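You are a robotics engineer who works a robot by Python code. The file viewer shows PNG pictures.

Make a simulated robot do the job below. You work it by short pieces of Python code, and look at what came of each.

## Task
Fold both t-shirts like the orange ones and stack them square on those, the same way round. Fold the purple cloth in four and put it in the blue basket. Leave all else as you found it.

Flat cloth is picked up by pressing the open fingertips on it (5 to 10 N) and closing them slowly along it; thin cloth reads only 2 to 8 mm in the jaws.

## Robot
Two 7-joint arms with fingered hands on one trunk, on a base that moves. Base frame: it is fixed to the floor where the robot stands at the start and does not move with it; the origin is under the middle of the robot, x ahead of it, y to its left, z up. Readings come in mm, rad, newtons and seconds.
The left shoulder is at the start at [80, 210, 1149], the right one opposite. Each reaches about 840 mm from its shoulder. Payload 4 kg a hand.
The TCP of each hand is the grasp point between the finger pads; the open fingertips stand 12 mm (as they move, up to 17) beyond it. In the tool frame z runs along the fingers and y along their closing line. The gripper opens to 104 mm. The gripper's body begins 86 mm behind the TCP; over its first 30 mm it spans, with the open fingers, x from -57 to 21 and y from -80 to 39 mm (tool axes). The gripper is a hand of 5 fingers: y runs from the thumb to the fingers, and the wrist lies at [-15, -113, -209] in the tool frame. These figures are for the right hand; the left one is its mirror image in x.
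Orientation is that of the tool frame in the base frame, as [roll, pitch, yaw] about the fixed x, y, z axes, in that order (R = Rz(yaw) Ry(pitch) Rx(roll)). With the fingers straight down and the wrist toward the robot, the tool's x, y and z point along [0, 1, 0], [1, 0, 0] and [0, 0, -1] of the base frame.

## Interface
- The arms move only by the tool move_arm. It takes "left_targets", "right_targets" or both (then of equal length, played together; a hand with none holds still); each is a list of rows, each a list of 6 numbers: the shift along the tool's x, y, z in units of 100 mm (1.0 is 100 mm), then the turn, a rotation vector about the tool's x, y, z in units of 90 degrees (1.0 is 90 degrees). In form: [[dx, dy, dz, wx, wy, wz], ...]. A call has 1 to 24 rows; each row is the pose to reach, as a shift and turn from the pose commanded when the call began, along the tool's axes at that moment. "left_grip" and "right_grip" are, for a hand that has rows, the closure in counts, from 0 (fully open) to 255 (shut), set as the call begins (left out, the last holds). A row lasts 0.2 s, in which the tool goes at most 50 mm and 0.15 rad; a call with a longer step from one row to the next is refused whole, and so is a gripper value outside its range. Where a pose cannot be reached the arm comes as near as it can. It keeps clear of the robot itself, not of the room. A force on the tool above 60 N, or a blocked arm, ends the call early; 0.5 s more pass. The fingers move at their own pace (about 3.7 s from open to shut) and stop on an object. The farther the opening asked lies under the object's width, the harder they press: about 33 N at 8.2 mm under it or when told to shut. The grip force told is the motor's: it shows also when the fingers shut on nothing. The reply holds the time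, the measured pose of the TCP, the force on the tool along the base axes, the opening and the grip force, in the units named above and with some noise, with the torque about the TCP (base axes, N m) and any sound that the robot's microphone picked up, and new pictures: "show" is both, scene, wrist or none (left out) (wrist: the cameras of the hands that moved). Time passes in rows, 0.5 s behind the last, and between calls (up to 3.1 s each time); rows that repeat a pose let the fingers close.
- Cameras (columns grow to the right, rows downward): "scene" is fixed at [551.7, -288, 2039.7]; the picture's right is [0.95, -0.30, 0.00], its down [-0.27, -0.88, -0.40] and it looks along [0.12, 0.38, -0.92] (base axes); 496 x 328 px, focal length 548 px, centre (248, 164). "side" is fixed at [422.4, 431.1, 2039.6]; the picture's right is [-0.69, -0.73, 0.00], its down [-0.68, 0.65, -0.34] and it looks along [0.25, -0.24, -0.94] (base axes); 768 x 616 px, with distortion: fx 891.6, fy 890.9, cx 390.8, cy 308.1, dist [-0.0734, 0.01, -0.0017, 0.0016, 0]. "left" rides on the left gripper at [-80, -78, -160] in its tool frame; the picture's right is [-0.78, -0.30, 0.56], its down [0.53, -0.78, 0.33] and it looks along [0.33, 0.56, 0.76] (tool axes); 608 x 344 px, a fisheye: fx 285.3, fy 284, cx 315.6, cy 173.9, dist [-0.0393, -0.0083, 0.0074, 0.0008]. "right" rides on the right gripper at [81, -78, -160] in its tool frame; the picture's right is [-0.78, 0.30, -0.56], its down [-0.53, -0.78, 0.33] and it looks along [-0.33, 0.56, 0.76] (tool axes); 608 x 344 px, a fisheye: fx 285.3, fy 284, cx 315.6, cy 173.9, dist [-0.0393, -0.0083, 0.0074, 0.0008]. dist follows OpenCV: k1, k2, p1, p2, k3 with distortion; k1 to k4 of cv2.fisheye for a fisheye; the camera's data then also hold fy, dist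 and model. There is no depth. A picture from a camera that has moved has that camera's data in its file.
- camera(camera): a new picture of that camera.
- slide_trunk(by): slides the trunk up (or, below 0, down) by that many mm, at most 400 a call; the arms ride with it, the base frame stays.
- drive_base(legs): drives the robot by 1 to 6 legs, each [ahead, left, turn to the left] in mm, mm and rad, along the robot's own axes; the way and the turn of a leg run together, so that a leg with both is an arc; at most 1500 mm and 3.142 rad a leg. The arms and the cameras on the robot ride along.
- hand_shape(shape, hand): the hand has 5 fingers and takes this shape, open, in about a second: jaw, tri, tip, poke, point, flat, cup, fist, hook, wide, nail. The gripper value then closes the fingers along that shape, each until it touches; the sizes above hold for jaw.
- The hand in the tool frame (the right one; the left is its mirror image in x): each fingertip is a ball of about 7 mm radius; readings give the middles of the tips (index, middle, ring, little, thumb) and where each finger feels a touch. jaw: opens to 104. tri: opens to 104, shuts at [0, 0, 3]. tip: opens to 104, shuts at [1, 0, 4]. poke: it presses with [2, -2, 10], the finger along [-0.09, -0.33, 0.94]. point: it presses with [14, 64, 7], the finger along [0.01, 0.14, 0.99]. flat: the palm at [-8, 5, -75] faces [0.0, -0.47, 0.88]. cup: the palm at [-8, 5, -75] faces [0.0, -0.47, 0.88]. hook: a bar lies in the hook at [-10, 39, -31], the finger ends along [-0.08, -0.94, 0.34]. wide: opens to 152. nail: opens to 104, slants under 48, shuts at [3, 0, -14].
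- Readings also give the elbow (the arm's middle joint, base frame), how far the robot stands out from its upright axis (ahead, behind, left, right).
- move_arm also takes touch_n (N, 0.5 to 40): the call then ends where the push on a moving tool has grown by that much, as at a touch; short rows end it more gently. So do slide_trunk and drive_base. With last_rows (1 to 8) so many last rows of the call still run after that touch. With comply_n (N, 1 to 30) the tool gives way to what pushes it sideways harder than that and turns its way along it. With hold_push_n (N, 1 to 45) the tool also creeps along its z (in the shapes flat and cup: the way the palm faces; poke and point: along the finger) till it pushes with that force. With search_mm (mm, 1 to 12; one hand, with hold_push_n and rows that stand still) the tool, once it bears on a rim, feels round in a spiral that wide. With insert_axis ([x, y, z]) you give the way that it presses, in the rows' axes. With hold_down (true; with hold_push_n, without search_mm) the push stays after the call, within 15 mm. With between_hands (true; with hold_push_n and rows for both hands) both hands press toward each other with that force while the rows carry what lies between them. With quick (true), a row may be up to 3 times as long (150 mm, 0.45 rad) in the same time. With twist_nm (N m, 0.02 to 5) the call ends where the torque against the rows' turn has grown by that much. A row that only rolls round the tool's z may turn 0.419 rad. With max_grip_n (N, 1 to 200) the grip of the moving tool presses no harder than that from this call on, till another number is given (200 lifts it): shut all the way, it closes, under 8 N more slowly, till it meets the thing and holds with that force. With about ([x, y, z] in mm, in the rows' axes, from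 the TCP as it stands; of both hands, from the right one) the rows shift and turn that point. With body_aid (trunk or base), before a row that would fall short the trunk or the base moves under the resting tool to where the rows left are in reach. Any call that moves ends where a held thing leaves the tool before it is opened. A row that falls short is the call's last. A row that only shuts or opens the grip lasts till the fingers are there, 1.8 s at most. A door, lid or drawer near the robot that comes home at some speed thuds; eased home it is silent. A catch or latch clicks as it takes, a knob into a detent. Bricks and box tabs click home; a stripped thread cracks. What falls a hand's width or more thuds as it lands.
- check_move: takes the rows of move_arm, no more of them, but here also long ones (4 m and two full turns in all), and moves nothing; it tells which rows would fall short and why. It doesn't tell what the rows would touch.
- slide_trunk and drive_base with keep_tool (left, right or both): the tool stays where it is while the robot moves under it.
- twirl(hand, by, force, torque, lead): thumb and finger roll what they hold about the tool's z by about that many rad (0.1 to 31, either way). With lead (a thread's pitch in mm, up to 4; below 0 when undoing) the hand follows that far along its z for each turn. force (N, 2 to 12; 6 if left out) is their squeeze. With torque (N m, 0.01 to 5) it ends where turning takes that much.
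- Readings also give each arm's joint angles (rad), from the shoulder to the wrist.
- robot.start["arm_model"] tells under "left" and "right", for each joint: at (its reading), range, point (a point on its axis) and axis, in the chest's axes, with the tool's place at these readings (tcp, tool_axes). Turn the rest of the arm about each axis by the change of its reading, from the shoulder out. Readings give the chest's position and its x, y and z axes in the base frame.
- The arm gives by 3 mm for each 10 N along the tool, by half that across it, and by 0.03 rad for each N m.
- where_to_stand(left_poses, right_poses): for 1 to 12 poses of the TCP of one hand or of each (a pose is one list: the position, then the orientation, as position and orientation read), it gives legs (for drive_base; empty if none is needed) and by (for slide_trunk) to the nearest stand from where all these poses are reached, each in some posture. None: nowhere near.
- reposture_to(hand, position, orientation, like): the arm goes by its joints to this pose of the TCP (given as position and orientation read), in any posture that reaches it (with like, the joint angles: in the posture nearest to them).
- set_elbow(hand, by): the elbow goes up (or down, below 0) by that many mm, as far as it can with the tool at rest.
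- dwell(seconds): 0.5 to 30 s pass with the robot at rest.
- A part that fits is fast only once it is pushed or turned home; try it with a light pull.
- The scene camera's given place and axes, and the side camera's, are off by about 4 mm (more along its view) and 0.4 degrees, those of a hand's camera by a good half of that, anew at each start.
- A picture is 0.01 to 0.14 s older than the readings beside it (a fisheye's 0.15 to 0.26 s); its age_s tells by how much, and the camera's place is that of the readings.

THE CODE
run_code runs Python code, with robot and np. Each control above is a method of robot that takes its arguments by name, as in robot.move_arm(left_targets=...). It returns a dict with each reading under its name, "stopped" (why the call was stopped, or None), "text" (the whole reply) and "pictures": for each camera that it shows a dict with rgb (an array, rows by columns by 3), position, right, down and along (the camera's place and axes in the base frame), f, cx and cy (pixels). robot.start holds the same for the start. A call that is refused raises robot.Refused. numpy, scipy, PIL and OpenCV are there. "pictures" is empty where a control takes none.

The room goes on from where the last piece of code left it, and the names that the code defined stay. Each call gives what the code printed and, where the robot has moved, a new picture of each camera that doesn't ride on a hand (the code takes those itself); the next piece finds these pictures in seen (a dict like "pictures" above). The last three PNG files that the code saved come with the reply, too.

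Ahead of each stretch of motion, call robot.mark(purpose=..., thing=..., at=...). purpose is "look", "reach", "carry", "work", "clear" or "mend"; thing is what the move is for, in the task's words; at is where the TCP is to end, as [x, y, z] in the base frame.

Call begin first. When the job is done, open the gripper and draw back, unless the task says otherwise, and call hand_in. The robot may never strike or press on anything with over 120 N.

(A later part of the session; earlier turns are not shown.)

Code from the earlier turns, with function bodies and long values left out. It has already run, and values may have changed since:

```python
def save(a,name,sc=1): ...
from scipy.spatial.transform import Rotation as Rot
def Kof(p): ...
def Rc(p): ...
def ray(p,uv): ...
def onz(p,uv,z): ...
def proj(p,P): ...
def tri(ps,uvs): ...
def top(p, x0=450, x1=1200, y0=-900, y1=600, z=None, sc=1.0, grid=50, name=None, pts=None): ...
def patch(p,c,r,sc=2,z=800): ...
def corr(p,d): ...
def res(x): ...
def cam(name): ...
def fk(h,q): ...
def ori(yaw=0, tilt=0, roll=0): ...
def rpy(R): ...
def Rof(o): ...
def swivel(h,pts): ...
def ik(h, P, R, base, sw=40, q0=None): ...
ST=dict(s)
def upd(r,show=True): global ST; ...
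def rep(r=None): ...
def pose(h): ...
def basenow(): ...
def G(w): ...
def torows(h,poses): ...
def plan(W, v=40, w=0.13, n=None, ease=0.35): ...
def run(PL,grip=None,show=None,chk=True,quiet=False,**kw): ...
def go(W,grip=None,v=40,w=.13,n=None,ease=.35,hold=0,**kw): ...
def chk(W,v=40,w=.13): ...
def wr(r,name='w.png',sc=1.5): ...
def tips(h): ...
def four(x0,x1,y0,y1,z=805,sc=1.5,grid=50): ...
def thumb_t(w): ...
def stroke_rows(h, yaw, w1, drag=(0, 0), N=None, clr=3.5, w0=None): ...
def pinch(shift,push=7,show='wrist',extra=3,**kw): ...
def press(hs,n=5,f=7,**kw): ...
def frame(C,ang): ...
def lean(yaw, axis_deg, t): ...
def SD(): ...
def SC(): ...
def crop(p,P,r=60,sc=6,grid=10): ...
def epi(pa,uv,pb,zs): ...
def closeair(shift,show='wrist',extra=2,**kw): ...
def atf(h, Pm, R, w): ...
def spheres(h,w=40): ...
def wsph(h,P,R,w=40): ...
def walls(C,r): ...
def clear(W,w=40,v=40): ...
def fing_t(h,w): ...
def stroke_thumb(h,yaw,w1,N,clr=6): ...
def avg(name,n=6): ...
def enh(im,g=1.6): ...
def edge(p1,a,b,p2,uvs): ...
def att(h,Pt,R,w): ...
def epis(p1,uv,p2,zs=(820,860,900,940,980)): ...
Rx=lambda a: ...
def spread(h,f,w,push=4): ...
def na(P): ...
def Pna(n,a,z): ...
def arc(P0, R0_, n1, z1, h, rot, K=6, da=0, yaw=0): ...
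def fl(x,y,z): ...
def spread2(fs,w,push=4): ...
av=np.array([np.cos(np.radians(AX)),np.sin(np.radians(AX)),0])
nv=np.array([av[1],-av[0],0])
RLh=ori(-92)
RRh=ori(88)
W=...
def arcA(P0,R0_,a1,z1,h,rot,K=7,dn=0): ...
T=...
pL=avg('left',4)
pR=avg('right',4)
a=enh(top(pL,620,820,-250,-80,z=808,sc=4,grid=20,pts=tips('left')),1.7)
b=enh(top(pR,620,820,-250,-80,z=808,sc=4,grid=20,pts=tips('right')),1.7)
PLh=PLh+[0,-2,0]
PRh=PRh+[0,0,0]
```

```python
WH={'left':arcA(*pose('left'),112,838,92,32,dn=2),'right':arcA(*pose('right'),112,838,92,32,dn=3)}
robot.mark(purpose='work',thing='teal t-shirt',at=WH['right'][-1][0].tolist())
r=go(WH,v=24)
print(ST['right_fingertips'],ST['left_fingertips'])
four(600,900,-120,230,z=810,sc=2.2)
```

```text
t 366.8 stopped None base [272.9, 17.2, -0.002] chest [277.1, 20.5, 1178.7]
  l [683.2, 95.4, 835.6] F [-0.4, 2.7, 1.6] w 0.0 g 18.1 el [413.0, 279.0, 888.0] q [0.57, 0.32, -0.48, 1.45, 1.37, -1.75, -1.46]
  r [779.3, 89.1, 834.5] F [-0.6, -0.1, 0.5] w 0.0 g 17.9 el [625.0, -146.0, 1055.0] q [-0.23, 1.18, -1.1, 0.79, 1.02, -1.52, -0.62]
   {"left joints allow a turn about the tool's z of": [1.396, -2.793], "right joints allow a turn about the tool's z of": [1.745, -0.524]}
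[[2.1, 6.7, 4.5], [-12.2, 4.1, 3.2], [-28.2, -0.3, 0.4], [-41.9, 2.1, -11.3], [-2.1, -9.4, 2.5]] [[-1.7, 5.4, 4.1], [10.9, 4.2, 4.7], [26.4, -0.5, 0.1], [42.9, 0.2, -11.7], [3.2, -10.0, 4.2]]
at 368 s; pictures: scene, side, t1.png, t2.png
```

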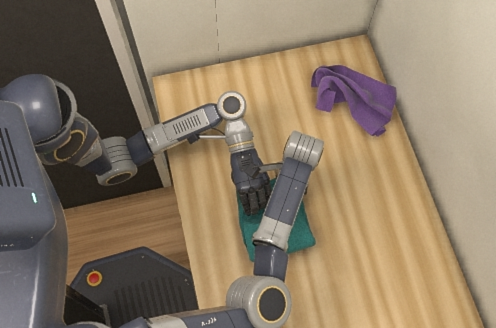

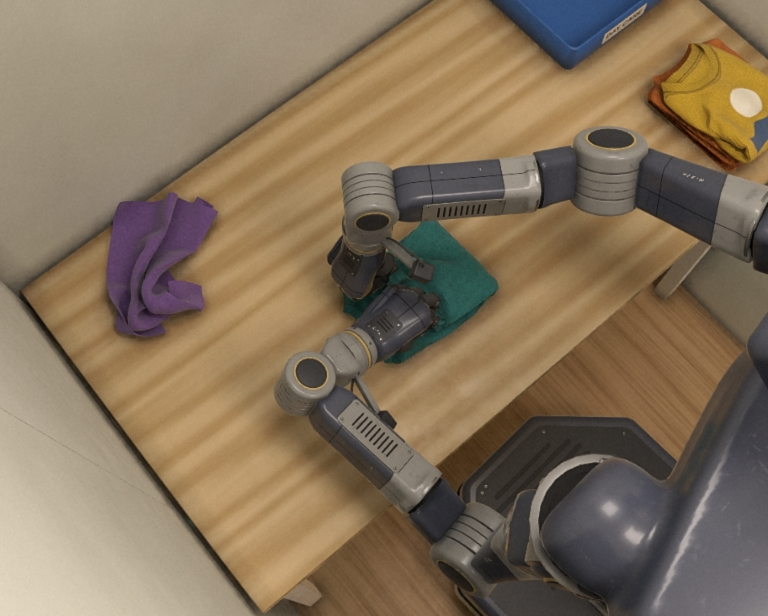

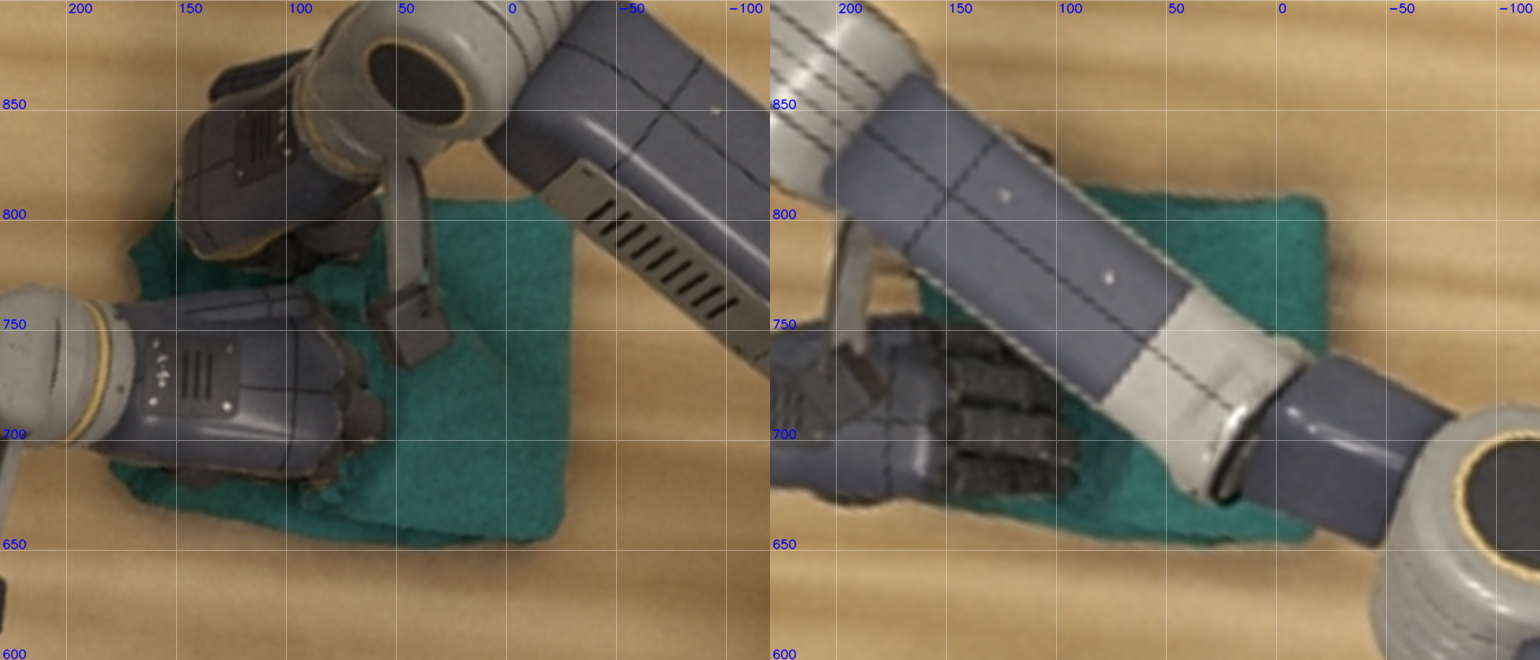

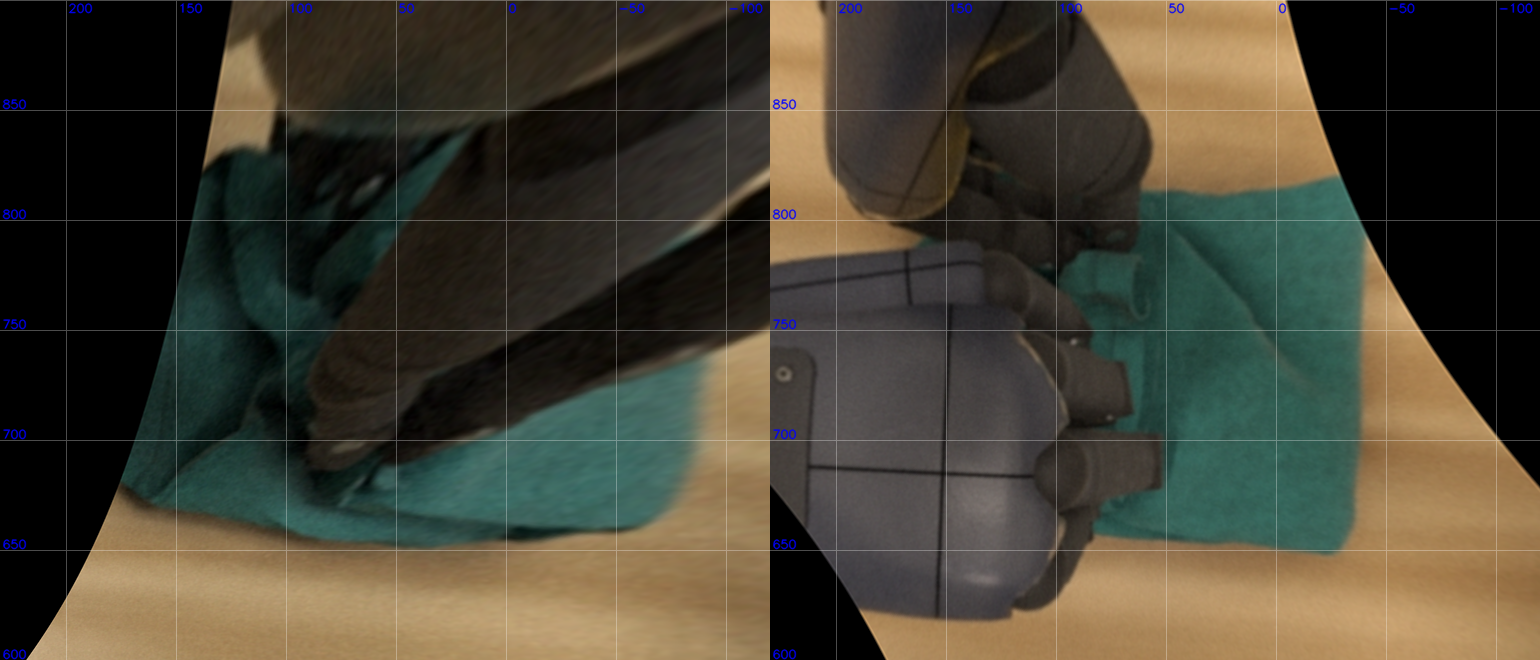

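```python
Pl,Rl=pose('left');Pr,Rr=pose('right')
robot.mark(purpose='clear',thing='hem of the teal t-shirt',at=(Pr+[0,-30,40]).tolist())
r=go({'left':[(Pl+12*av+[0,0,8],Rl)],'right':[(Pr+12*av+[0,0,9],Rr)]},grip={'left':22,'right':22},n=5,quiet=True)
W={'left':[(Pl+24*av+[0,0,24],ori(-92,22)),(Pl+10*av+[0,0,48],ori(-92,10)),(Pl-35*av+[0,0,45],ori(-92,0))],
   'right':[(Pr+24*av+[0,0,25],ori(88,-22)),(Pr+10*av+[0,0,49],ori(88,-10)),(Pr-35*av+[0,0,46],ori(88,0))]}
clear(W,22)
r=go(W,v=22)
four(600,900,-120,230,z=818,sc=2.2)
```

```text
hand-hand [15, 15, 15, 16, 16] walls b/l/r [278. 170. 544.]
t 371.7 stopped None base [272.9, 17.2, -0.002] chest [277.3, 20.4, 1177.2]
  l [681.0, 60.5, 880.9] F [0.4, 2.3, 0.3] w 23.0 g 0.1 el [486.0, 294.0, 915.0] q [0.36, 0.56, -0.7, 1.73, 1.0, -1.78, -0.89]
  r [776.8, 53.5, 881.6] F [-0.9, -0.1, 0.0] w 23.0 g 0.0 el [580.0, -257.0, 990.0] q [0.22, 0.94, -0.93, 1.28, 1.21, -1.41, -0.79]
   {"left joints allow a turn about the tool's z of": [1.396, -2.094], "right joints allow a turn about the tool's z of": [1.745, -1.571]}
at 372 s; pictures: scene, side, t1.png, t2.png
```

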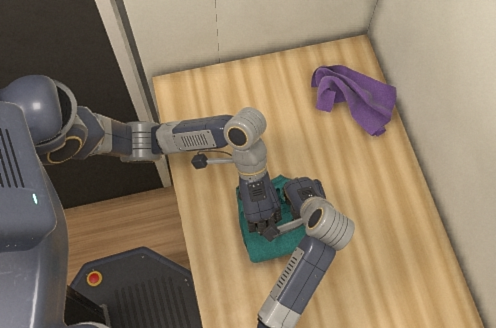

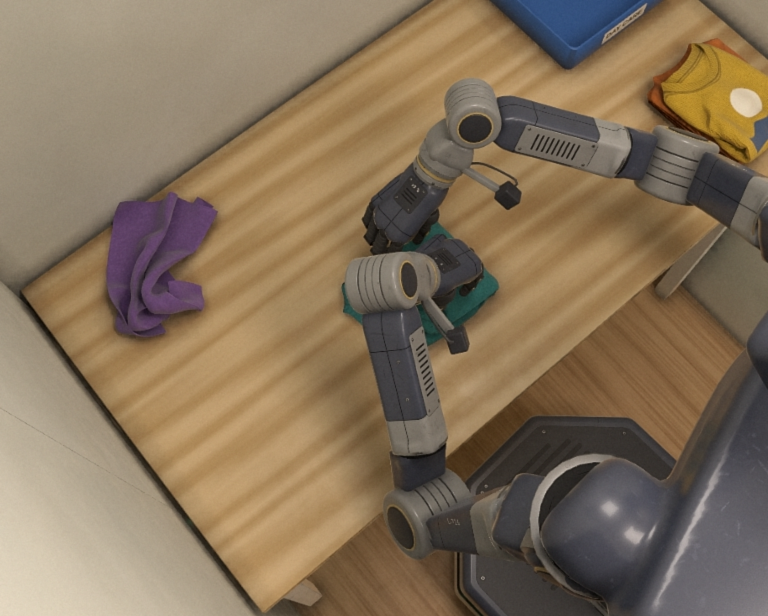

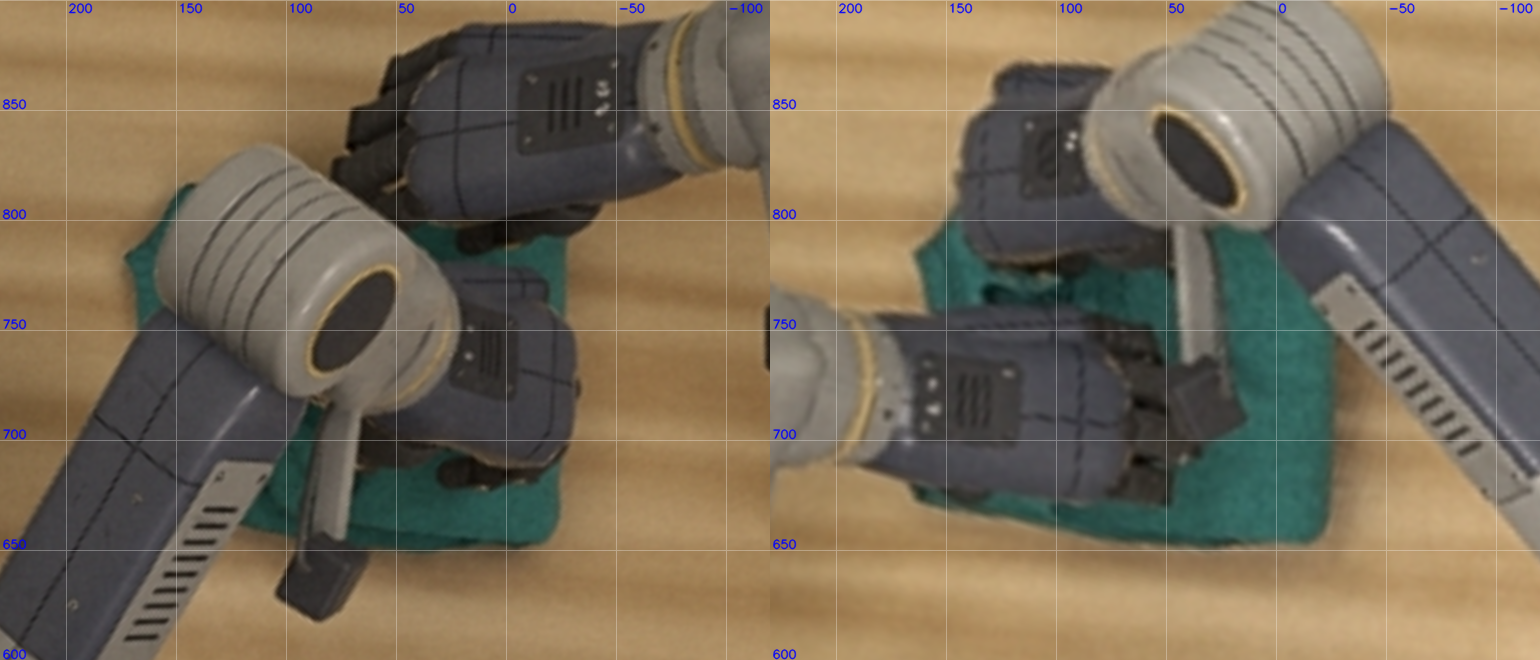

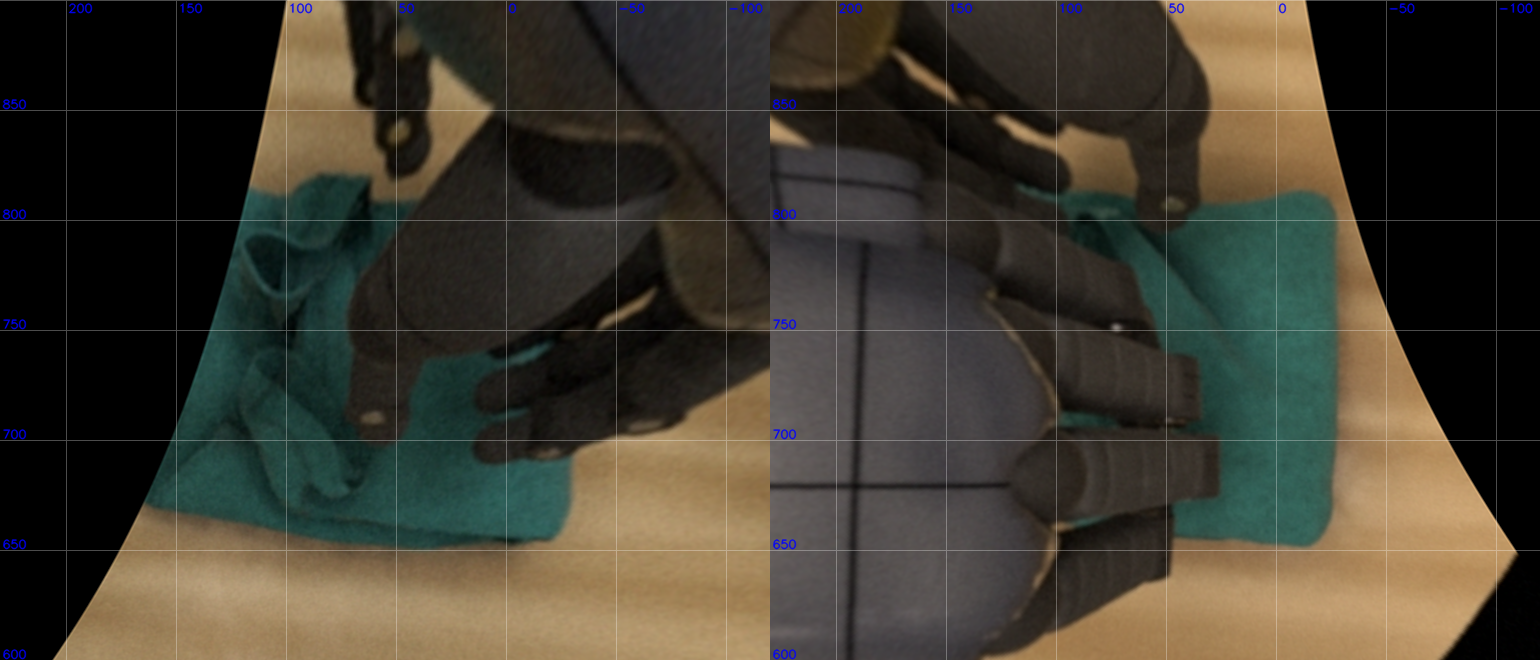

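```python
pts=[(42,852),(48,833),(80,833),(108,840),(138,839),(158,838),(176,868)]
W={'left':[(np.array([680+0.056*(y-50),y,z]),ori(-92,-4)) for y,z in pts],'right':[(np.array([775+0.056*(y-50),y-4,z+1]),ori(88,2)) for y,z in pts]}
clear(W,5)
robot.mark(purpose='work',thing='hem of the teal t-shirt',at=W['right'][-1][0].tolist())
r=go(W,grip={'left':3,'right':3},v=16,max_grip_n=16)
four(600,900,-120,230,z=816,sc=2.2)
```

```text
hand-hand [15, 15, 15, 15, 15, 15] walls b/l/r [279. 206. 522.]
t 374.0 stopped stopped in row 10 (right hand): the held thing left the tool; the commanded pose is now the measured one base [272.9, 17.2, -0.002] chest [277.2, 20.6, 1177.5]
  l [684.6, 126.6, 839.1] F [-1.1, 1.1, 0.5] w 0.4 g 0.0 el [453.0, 303.0, 903.0] q [0.52, 0.47, -0.7, 1.7, 0.92, -1.83, -1.11]
  r [779.5, 122.8, 839.5] F [-2.9, 1.2, 0.9] w 2.9 g 0.0 el [587.0, -214.0, 988.0] q [0.03, 0.93, -0.94, 1.1, 1.18, -1.23, -0.8]
   {"left joints allow a turn about the tool's z of": [1.222, -2.269], "right joints allow a turn about the tool's z of": [1.571, -0.873]}
at 374 s; pictures: scene, side, t1.png, t2.png
```

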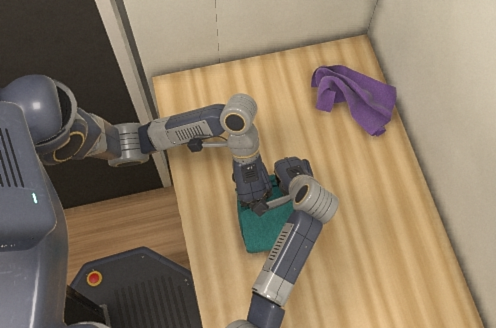

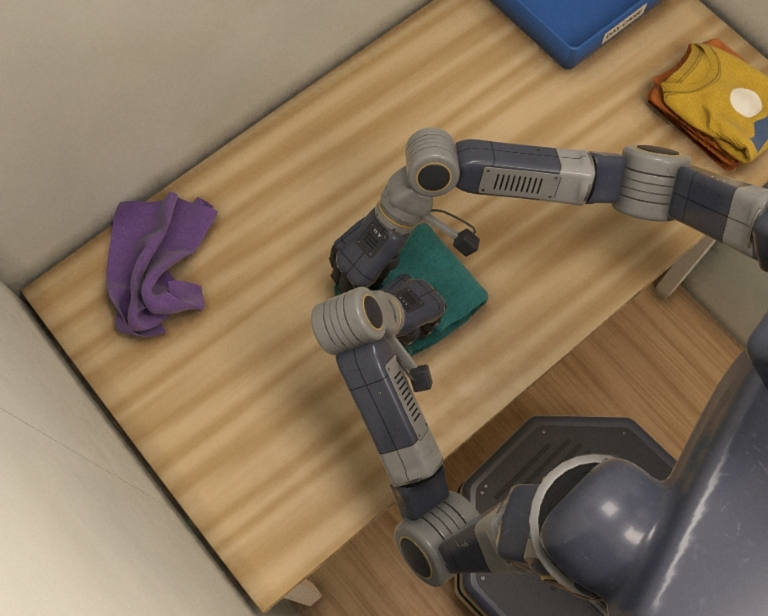

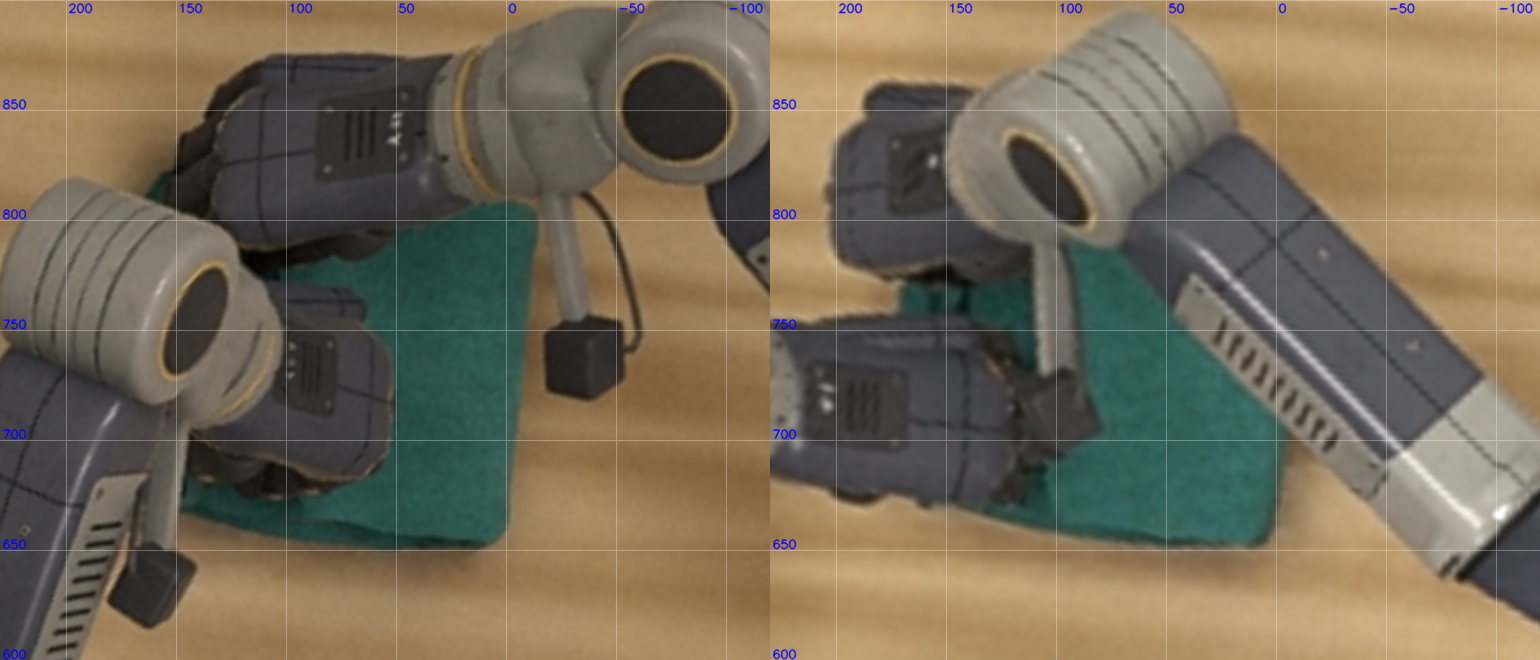

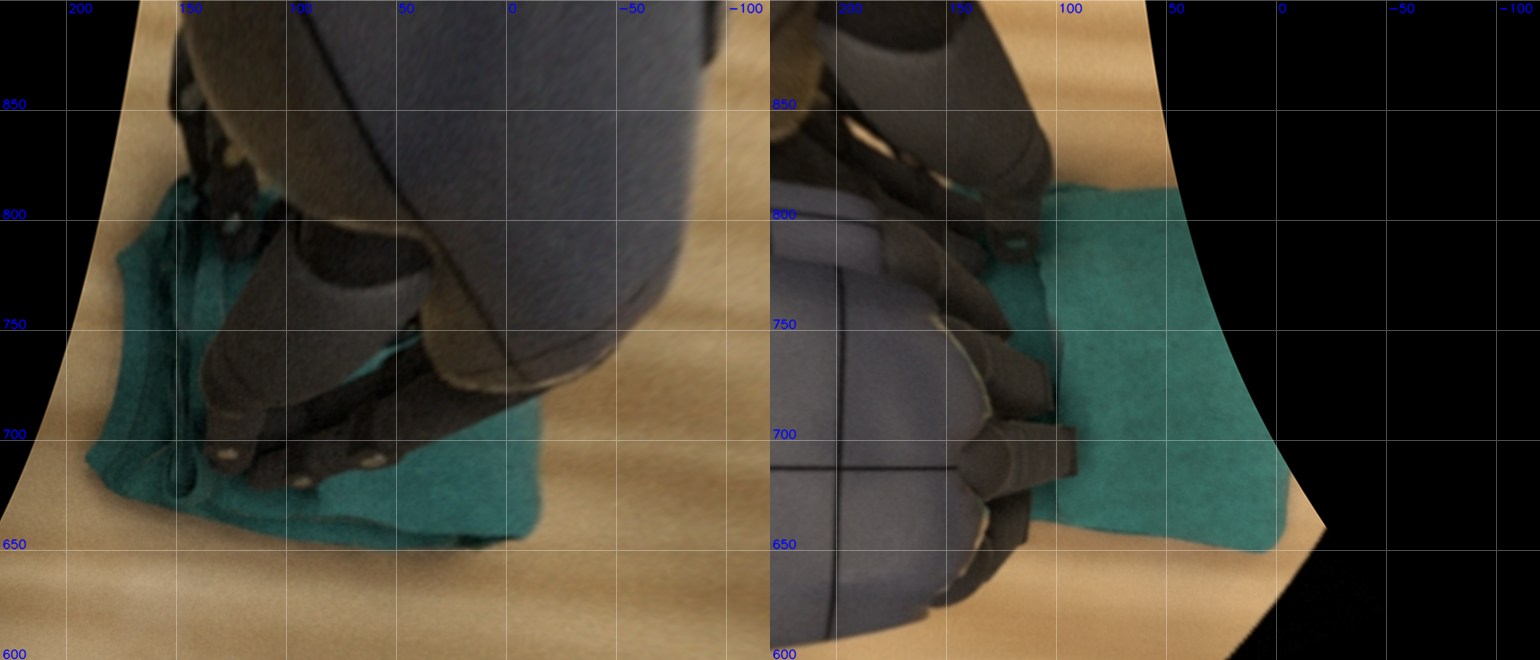

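```python
print(ST['left_fingertips'],ST['right_fingertips'])
Pl,Rl=pose('left');Pr,Rr=pose('right')
robot.mark(purpose='clear',thing='teal t-shirt',at=[740,-30,920])
W={'left':[(Pl+[0,10,22],Rl),(np.array([680,200,930.]),ori(-80,0)),(np.array([690,290,985.]),ori(-50,0)),(np.array([700,330,1000.]),ori(-30,0))],
   'right':[(Pr+[0,10,22],Rr),(np.array([790,70,915.]),ori(55,0)),(np.array([770,-10,925.]),ori(-20,0)),(np.array([735,-10,905.]),ori(-88,0))]}
clear(W,40);chk(W)
```

```text
[[-5.7, 6.4, 3.7], [10.4, 7.7, 4.2], [27.3, 6.2, -0.1], [44.1, 6.7, -11.6], [0.1, -9.8, 2.8]] [[6.7, 8.0, 3.5], [-11.4, 7.9, 3.6], [-27.7, 9.6, 0.8], [-41.6, 11.2, -11.4], [-0.1, -9.4, 3.1]]
hand-hand [15, 15, 20, 35, 53, 74, 93, 106, 112, 117, 123, 128, 132, 135, 137, 138, 140, 144, 151, 158, 153, 148, 145, 142, 141, 141] walls b/l/r [274.  85. 562.]
26 every row is in reach
left fingertips at the last pose, as now bent (base frame): [[704.0, 320.0, 996.0], [713.0, 335.0, 996.0], [721.0, 350.0, 1000.0], [729.0, 362.0, 1012.0], [692.0, 334.0, 997.0]]
right fingertips at the last pose, as now bent (base frame): [[741.0, -18.0, 901.0], [724.0, -19.0, 901.0], [707.0, -20.0, 904.0], [693.0, -23.0, 917.0], [734.0, -1.0, 902.0]]
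at 374 s; pictures: scene, side
```

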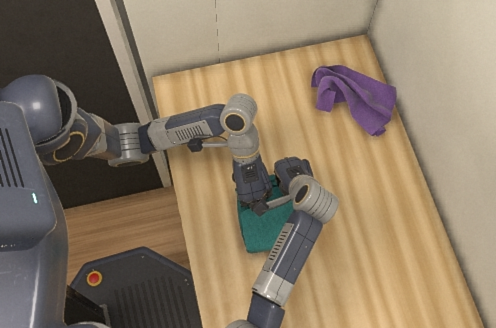

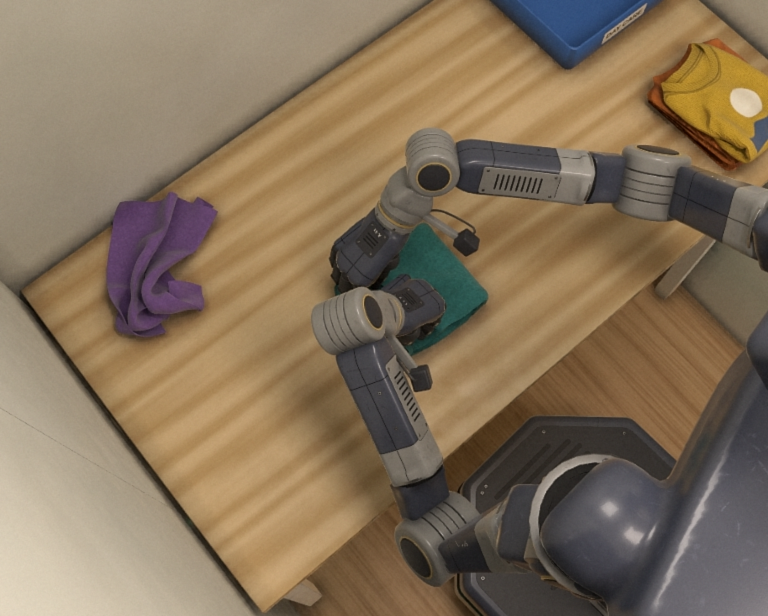

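```python
W={'left':[(Pl+[0,10,22],Rl),(np.array([680,200,930.]),ori(-80,0)),(np.array([690,270,975.]),ori(-50,0)),(np.array([700,300,990.]),ori(-30,0))],
   'right':[(Pr+[0,10,22],Rr),(np.array([790,70,915.]),ori(55,0)),(np.array([770,0,920.]),ori(-20,0)),(np.array([738,0,885.]),ori(-94,0))]}
robot.mark(purpose='reach',thing='folded teal t-shirt',at=[738,0,885])
PL=plan(W,40,w=.14);N=len(PL['left']);print(N)
r=run({h:PL[h][:3] for h in PL},quiet=True)
r=run({h:PL[h][3:] for h in PL},grip={'left':40,'right':42})
four(600,900,-120,230,z=816,sc=2.2)
```

```text
27
t 380.4 stopped None base [272.9, 17.2, -0.002] chest [277.1, 21.2, 1174.5]
  l [700.0, 300.0, 989.8] F [-1.0, 1.5, 0.4] w 38.9 g 0.0 el [425.0, 440.0, 971.0] q [1.18, 0.87, -0.83, 2.0, 1.14, -1.77, -0.17]
  r [738.4, 1.0, 885.2] F [-2.2, -0.6, -0.4] w 41.0 g 0.0 el [653.0, -171.0, 1151.0] q [-0.13, 1.48, -1.73, 1.11, 1.39, -2.01, 2.87]
   {"left joints allow a turn about the tool's z of": [2.618, -2.094], "right joints allow a turn about the tool's z of": [0.175, -2.443]}
at 380 s; pictures: scene, side, t1.png, t2.png
```

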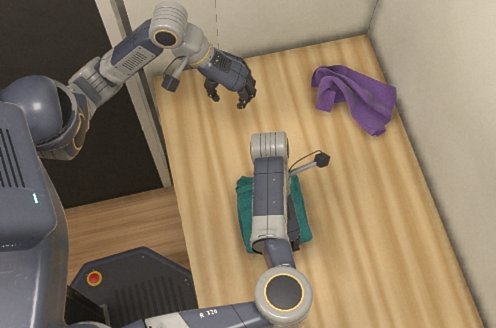

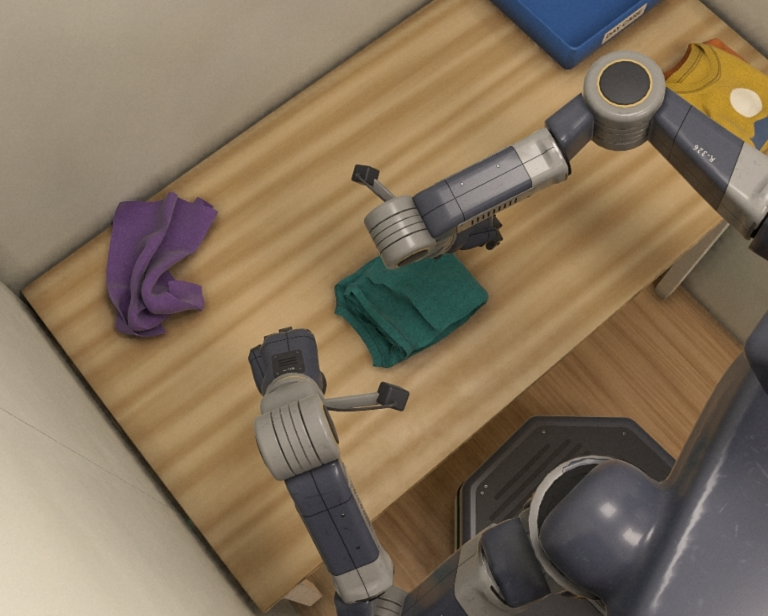

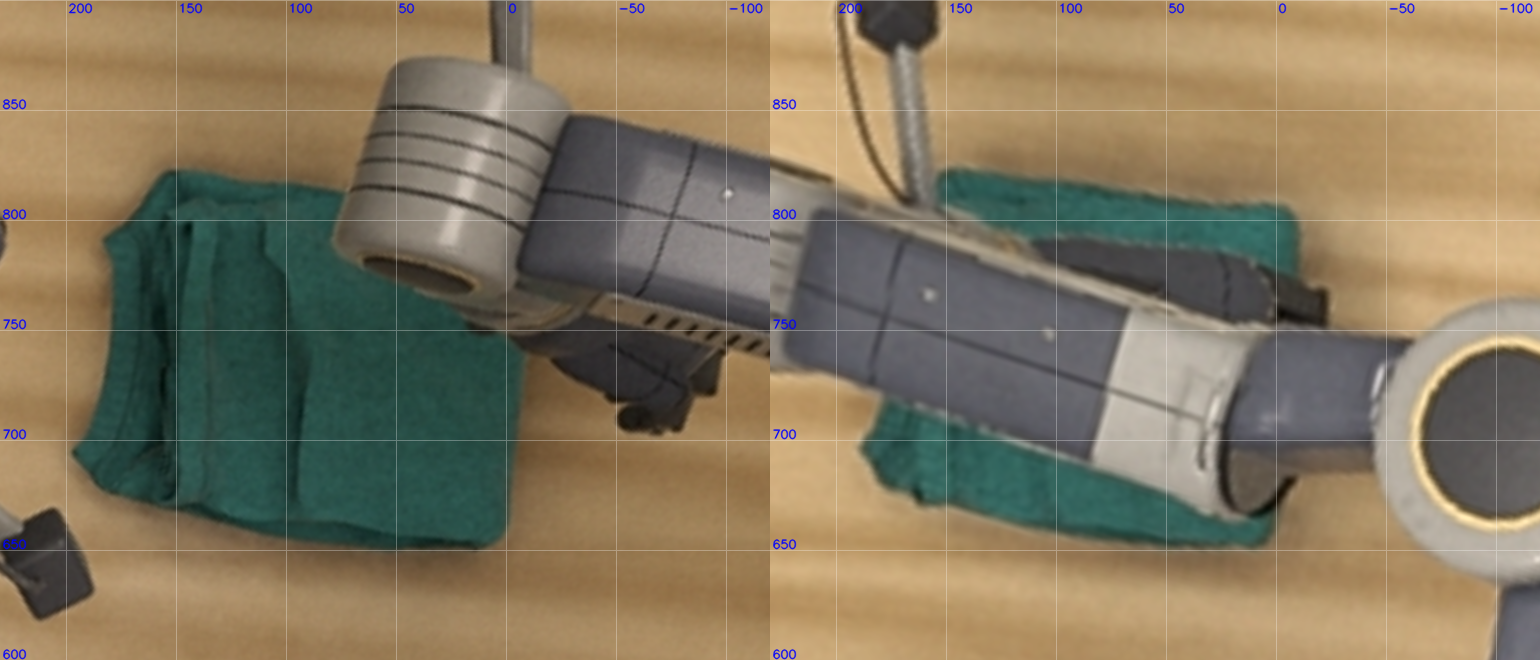

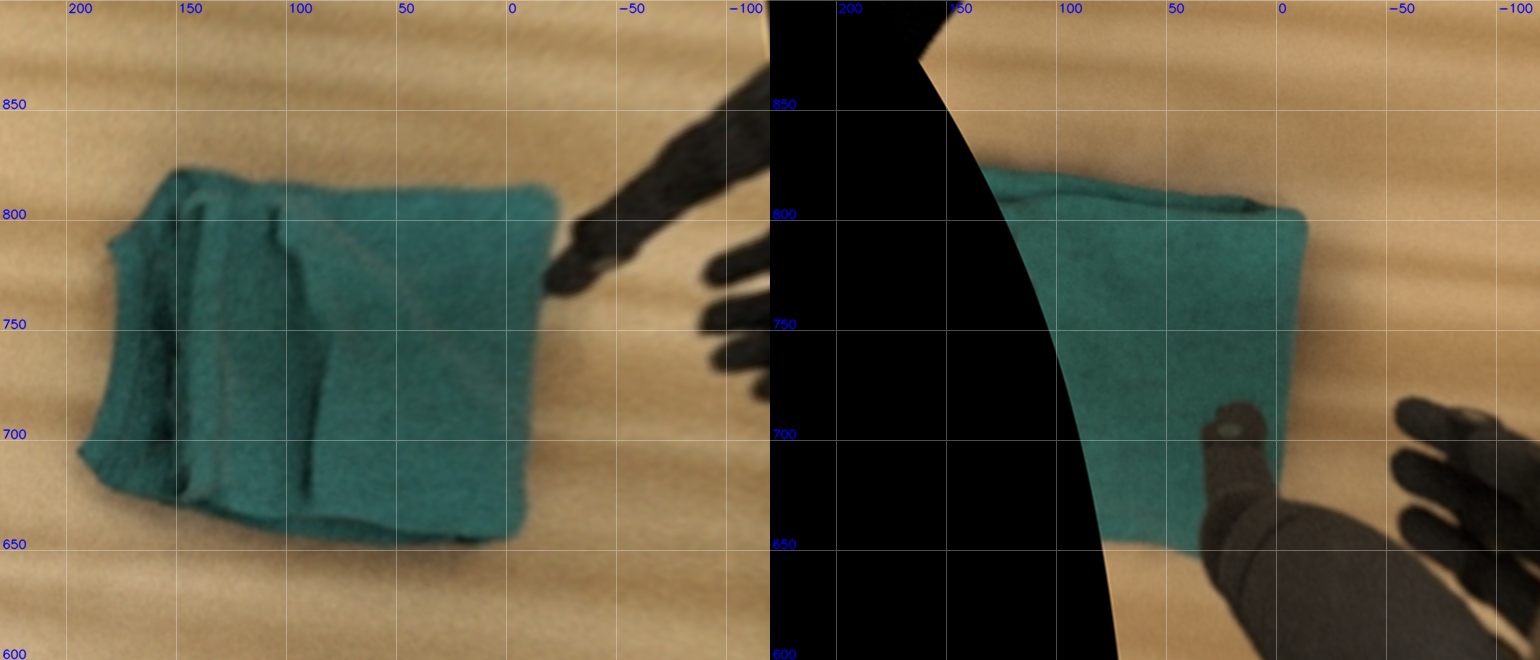

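```python
Rp=ori(-95,-3)
Pp=atf('right',(718,-17,0),Rp,42)[0];Pp[2]=819
print(Pp)
W={'right':[(Pp+[0,0,28],Rp),(Pp,Rp)]}
robot.mark(purpose='reach',thing='folded teal t-shirt',at=Pp.tolist())
r=go(W,v=16,quiet=True)
r=press(['right'],n=5,f=7)
print(tips('right').round(0))
r=pinch({'right':-0.2},push=6,show=None,max_grip_n=22)
print(ST['right_fingertips'])
save(np.vstack([enh(cam('left')['rgb'],1.5),enh(cam('right')['rgb'],1.6)]),'c.png',1.7)
```

```text
[731.377   9.688 819.   ]
t 383.2 stopped None base [272.9, 17.2, -0.002] chest [276.3, 21.0, 1179.7]
  l [700.2, 299.9, 989.5] F [-0.1, 1.9, -0.6] w 38.9 g 0.0 el [422.0, 436.9, 973.0] q [1.18, 0.86, -0.84, 2.0, 1.13, -1.76, -0.18]
  r [731.1, 9.7, 816.5] F [-1.2, -0.6, 5.4] w 42.5 g 0.0 el [650.0, -162.0, 1133.0] q [-0.16, 1.4, -1.87, 1.05, 1.42, -1.8, 2.9]
   {"right joints allow a turn about the tool's z of": [0.175, -6.283]}
[[735. -19. 811.]
 [717. -17. 811.]
 [702. -18. 815.]
 [685. -18. 828.]
 [734.  39. 815.]]
t 387.6 stopped None base [272.9, 17.2, -0.002] chest [276.4, 20.9, 1179.7]
  l [700.2, 299.9, 989.6] F [-0.2, 1.9, -0.5] w 38.9 g 0.0 el [422.0, 436.9, 973.0] q [1.18, 0.86, -0.84, 2.0, 1.13, -1.76, -0.18]
  r [731.2, 13.1, 816.6] F [0.0, -1.3, 6.1] w 0.0 g 22.4 el [650.0, -159.0, 1133.0] q [-0.17, 1.39, -1.86, 1.04, 1.42, -1.8, 2.9]
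   {"right joints allow a turn about the tool's z of": [0.175, -6.283]}
[[5.6, 0.7, 4.3], [-12.0, -0.2, 4.1], [-26.5, -0.4, 1.1], [-42.9, 1.6, -13.3], [-0.3, -15.6, 2.4]]
at 388 s; pictures: scene, side, c.png
```

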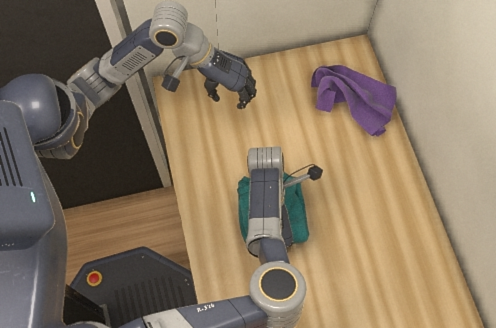

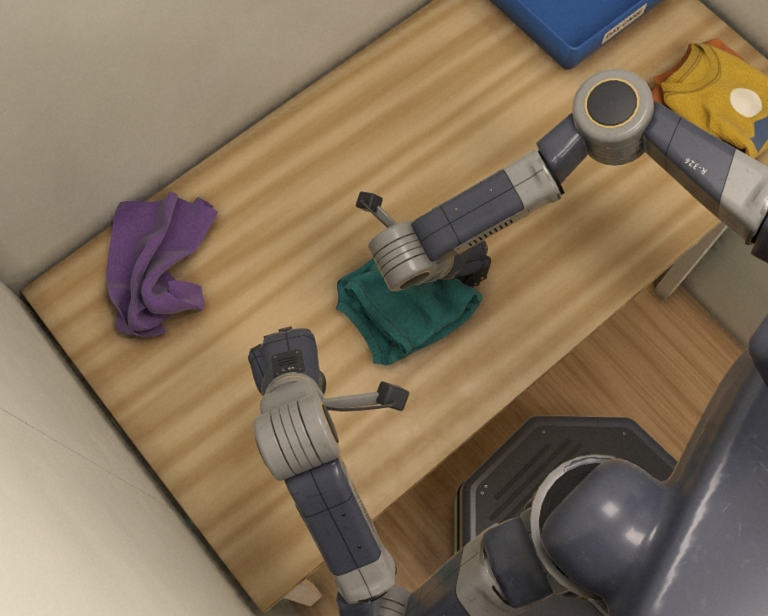

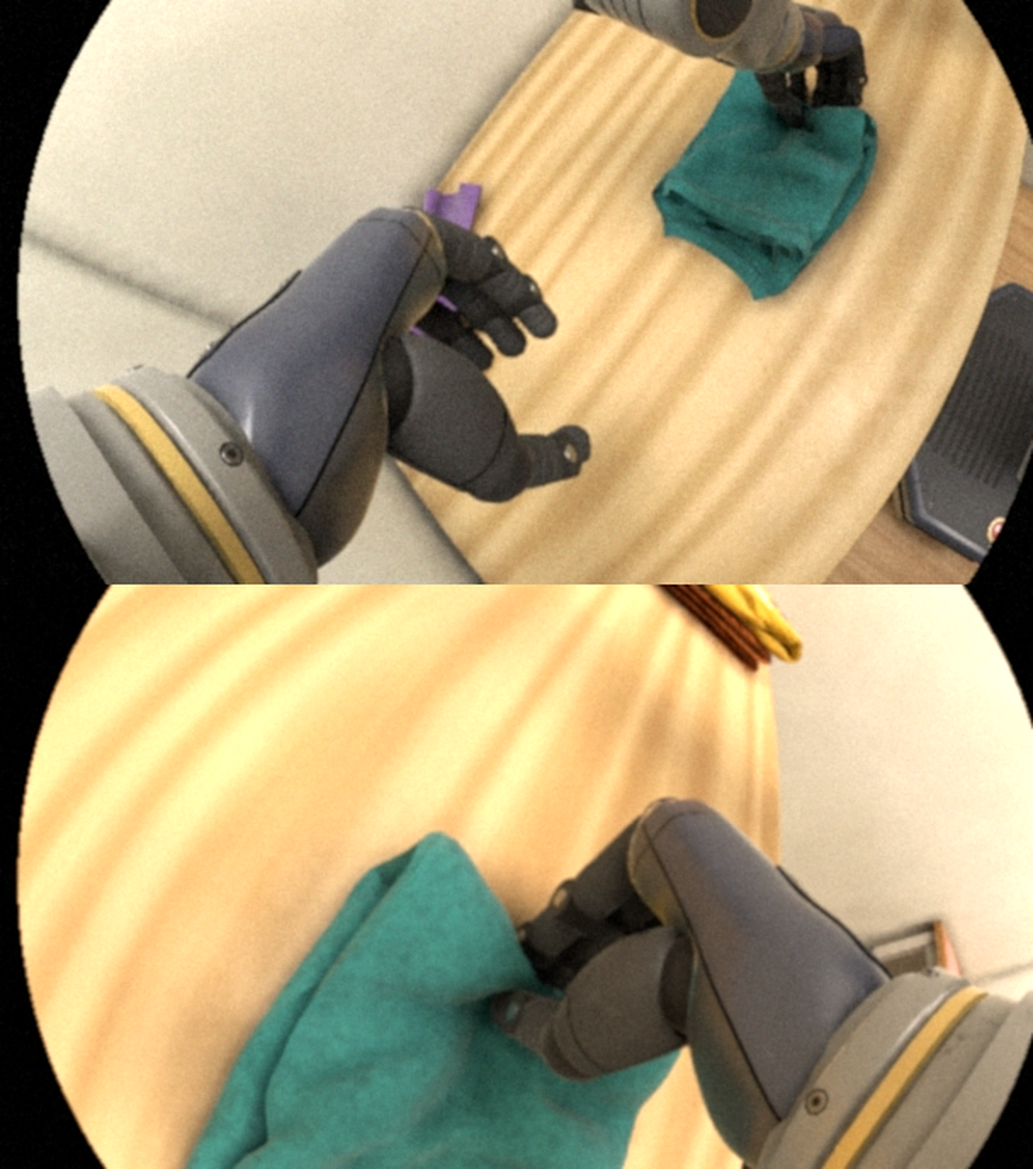

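```python
P0,R0p=pose('right')
W={'right':[(P0+[1,10,45],ori(-92,0)),(P0+[5,50,130],ori(-86,6)),(P0+[8,70,215],ori(-75,10)),(np.array([750,0,1085.]),ori(-45,12)),(np.array([760,-250,1110.]),ori(-12,14)),(np.array([770,-500,1112.]),ori(-1,16))]}
clear(W,10);chk(W)
robot.mark(purpose='carry',thing='folded teal t-shirt',at=[770,-500,1112])
r=go(W,v=36)
print(ST['right_fingertips'])
save(np.vstack([enh(cam('left')['rgb'],1.3),enh(cam('right')['rgb'],1.4)]),'c.png',1.7)
```

```text
hand-hand [85, 70, 53, 39, 41, 43, 44, 51, 72, 103, 139, 181, 221, 263, 310, 359, 403, 443, 483, 520, 556, 589, 620, 647] walls b/l/r [292. 115.  80.]
24 right hand would fall short: row 7, 8, 9, 10, 11, 12, 13, 14, 15, 16, 17, 18, 19, 20 (row 7: the arm would meet the robot's body; short by 26.0 mm and 0.087 rad; another posture of the arm reaches the last pose; with body_aid the robot looks for a place from which the rows are in reach)
right fingertips at the last pose, as now bent (base frame): [[772.0, -494.0, 1107.0], [771.0, -511.0, 1106.0], [770.0, -526.0, 1109.0], [768.0, -542.0, 1123.0], [755.0, -499.0, 1104.0]]
CHECK: right hand would fall short: row 7, 8, 9, 10, 11, 12, 13 (row 7: the arm would meet the robot's body; short by 8.0 mm and 0.017 rad; another posture of the arm reaches the last pose; with body_aid the robot looks for a place from which the rows are in reach)
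right fingertips at the last pose, as now bent (base frame): [[757.0, -50.0, 1089.0], [746.0, -63.0, 1089.0], [737.0, -75.0, 1092.0], [726.0, -87.0, 1106.0], [741.0, -44.0, 1087.0]]
Traceback (most recent call last):
  File "code139", line 5, in <module>
    r=go(W,v=36)
  File "code9", line 38, in go
    return run(PL,grip,**kw)
  File "code9", line 28, in run
    print('CHECK:',c['text']);raise RuntimeError('short')
                              ^^^^^^^^^^^^^^^^^^^^^^^^^^^
RuntimeError: short
at 388 s; pictures: scene, side
```

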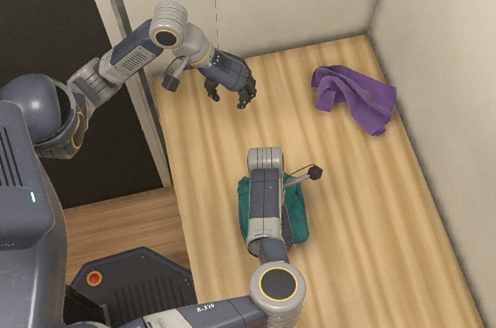

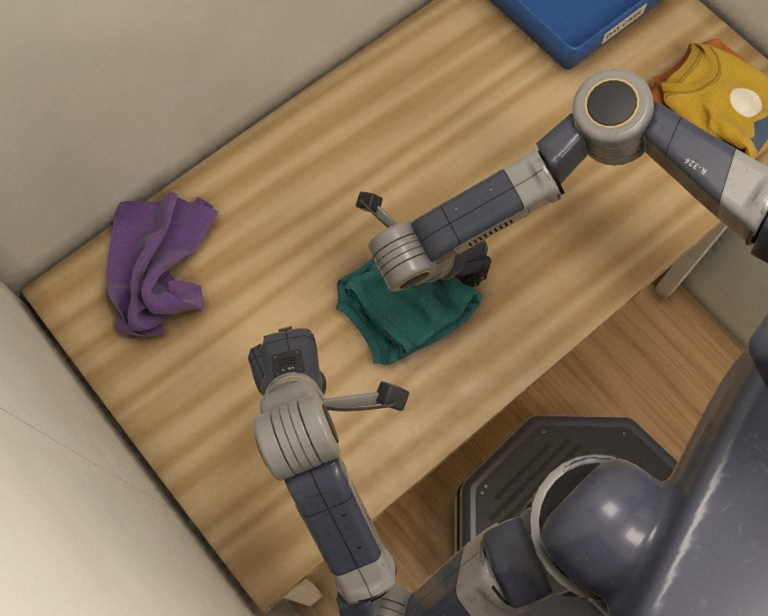

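```python
def tryW(W,v=36):
    PL=plan(W,v);N=len(PL['right']);idx=np.unique(np.linspace(0,N-1,min(N,24)).round().astype(int))
    t=robot.check_move(**{h+'_targets':torows(h,[L[i] for i in idx]) for h,L in PL.items()})['text'];print(N,t.split('\n')[0][:200])
for a,b,c in [((-90,0,4),(-78,4,10),(-60,8,14)),((-90,0,6),(-72,6,14),(-45,12,14)),((-92,0,6),(-84,0,16),(-68,4,24))]:
    W={'right':[(P0+[1,8,45],ori(*a)),(P0+[8,35,130],ori(*b)),(P0+[15,35,210],ori(*c)),(np.array([755,-40,1075.]),ori(-28,16,8)),(np.array([762,-250,1105.]),ori(-8,18)),(np.array([770,-500,1112.]),ori(-1,18))]}
    tryW(W)
```

```text
25 every row is in reach
28 every row is in reach
27 every row is in reach
at 388 s; pictures: scene, side
```

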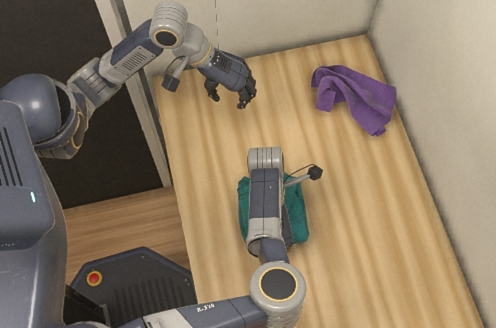

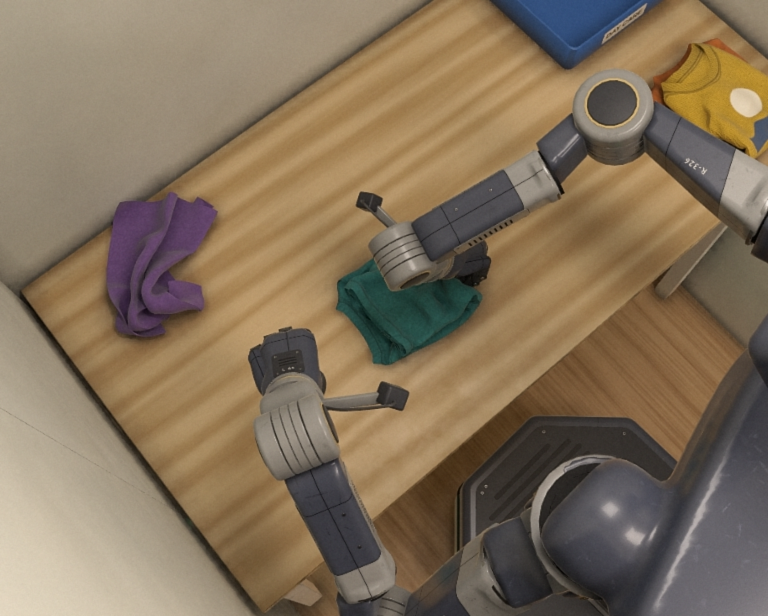

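```python
a,b,c=(-90,0,4),(-78,4,10),(-60,8,14)
W={'right':[(P0+[1,8,45],ori(*a)),(P0+[8,35,130],ori(*b)),(P0+[15,35,210],ori(*c)),(np.array([755,-40,1075.]),ori(-28,16,8)),(np.array([762,-250,1105.]),ori(-8,18)),(np.array([770,-500,1112.]),ori(-1,18))]}
robot.mark(purpose='carry',thing='folded teal t-shirt',at=[770,-500,1112])
r=go(W,v=38)
print(ST['right_fingertips'])
save(np.vstack([enh(cam('left')['rgb'],1.3),enh(cam('right')['rgb'],1.4)]),'c.png',1.7)
```

```text
t 393.0 stopped None base [272.9, 17.2, -0.002] chest [276.1, 19.1, 1177.8]
  l [700.5, 298.3, 990.2] F [0.6, 1.6, 0.4] w 38.9 g 0.1 el [424.0, 437.0, 972.0] q [1.18, 0.86, -0.83, 2.0, 1.13, -1.76, -0.18]
  r [770.9, -500.8, 1109.8] F [-0.2, -0.6, -0.3] w 0.0 g 21.4 el [332.0, -486.0, 1131.0] q [1.59, 1.44, -1.07, 1.49, 1.52, -1.1, -0.15]
   {"right joints allow a turn about the tool's z of": [2.094, -1.571]}
[[4.8, 2.3, 3.8], [-12.3, -0.6, 3.9], [-27.3, 0.2, -0.5], [-42.9, 1.6, -13.3], [3.2, -14.2, 2.3]]
at 393 s; pictures: scene, side, c.png
```

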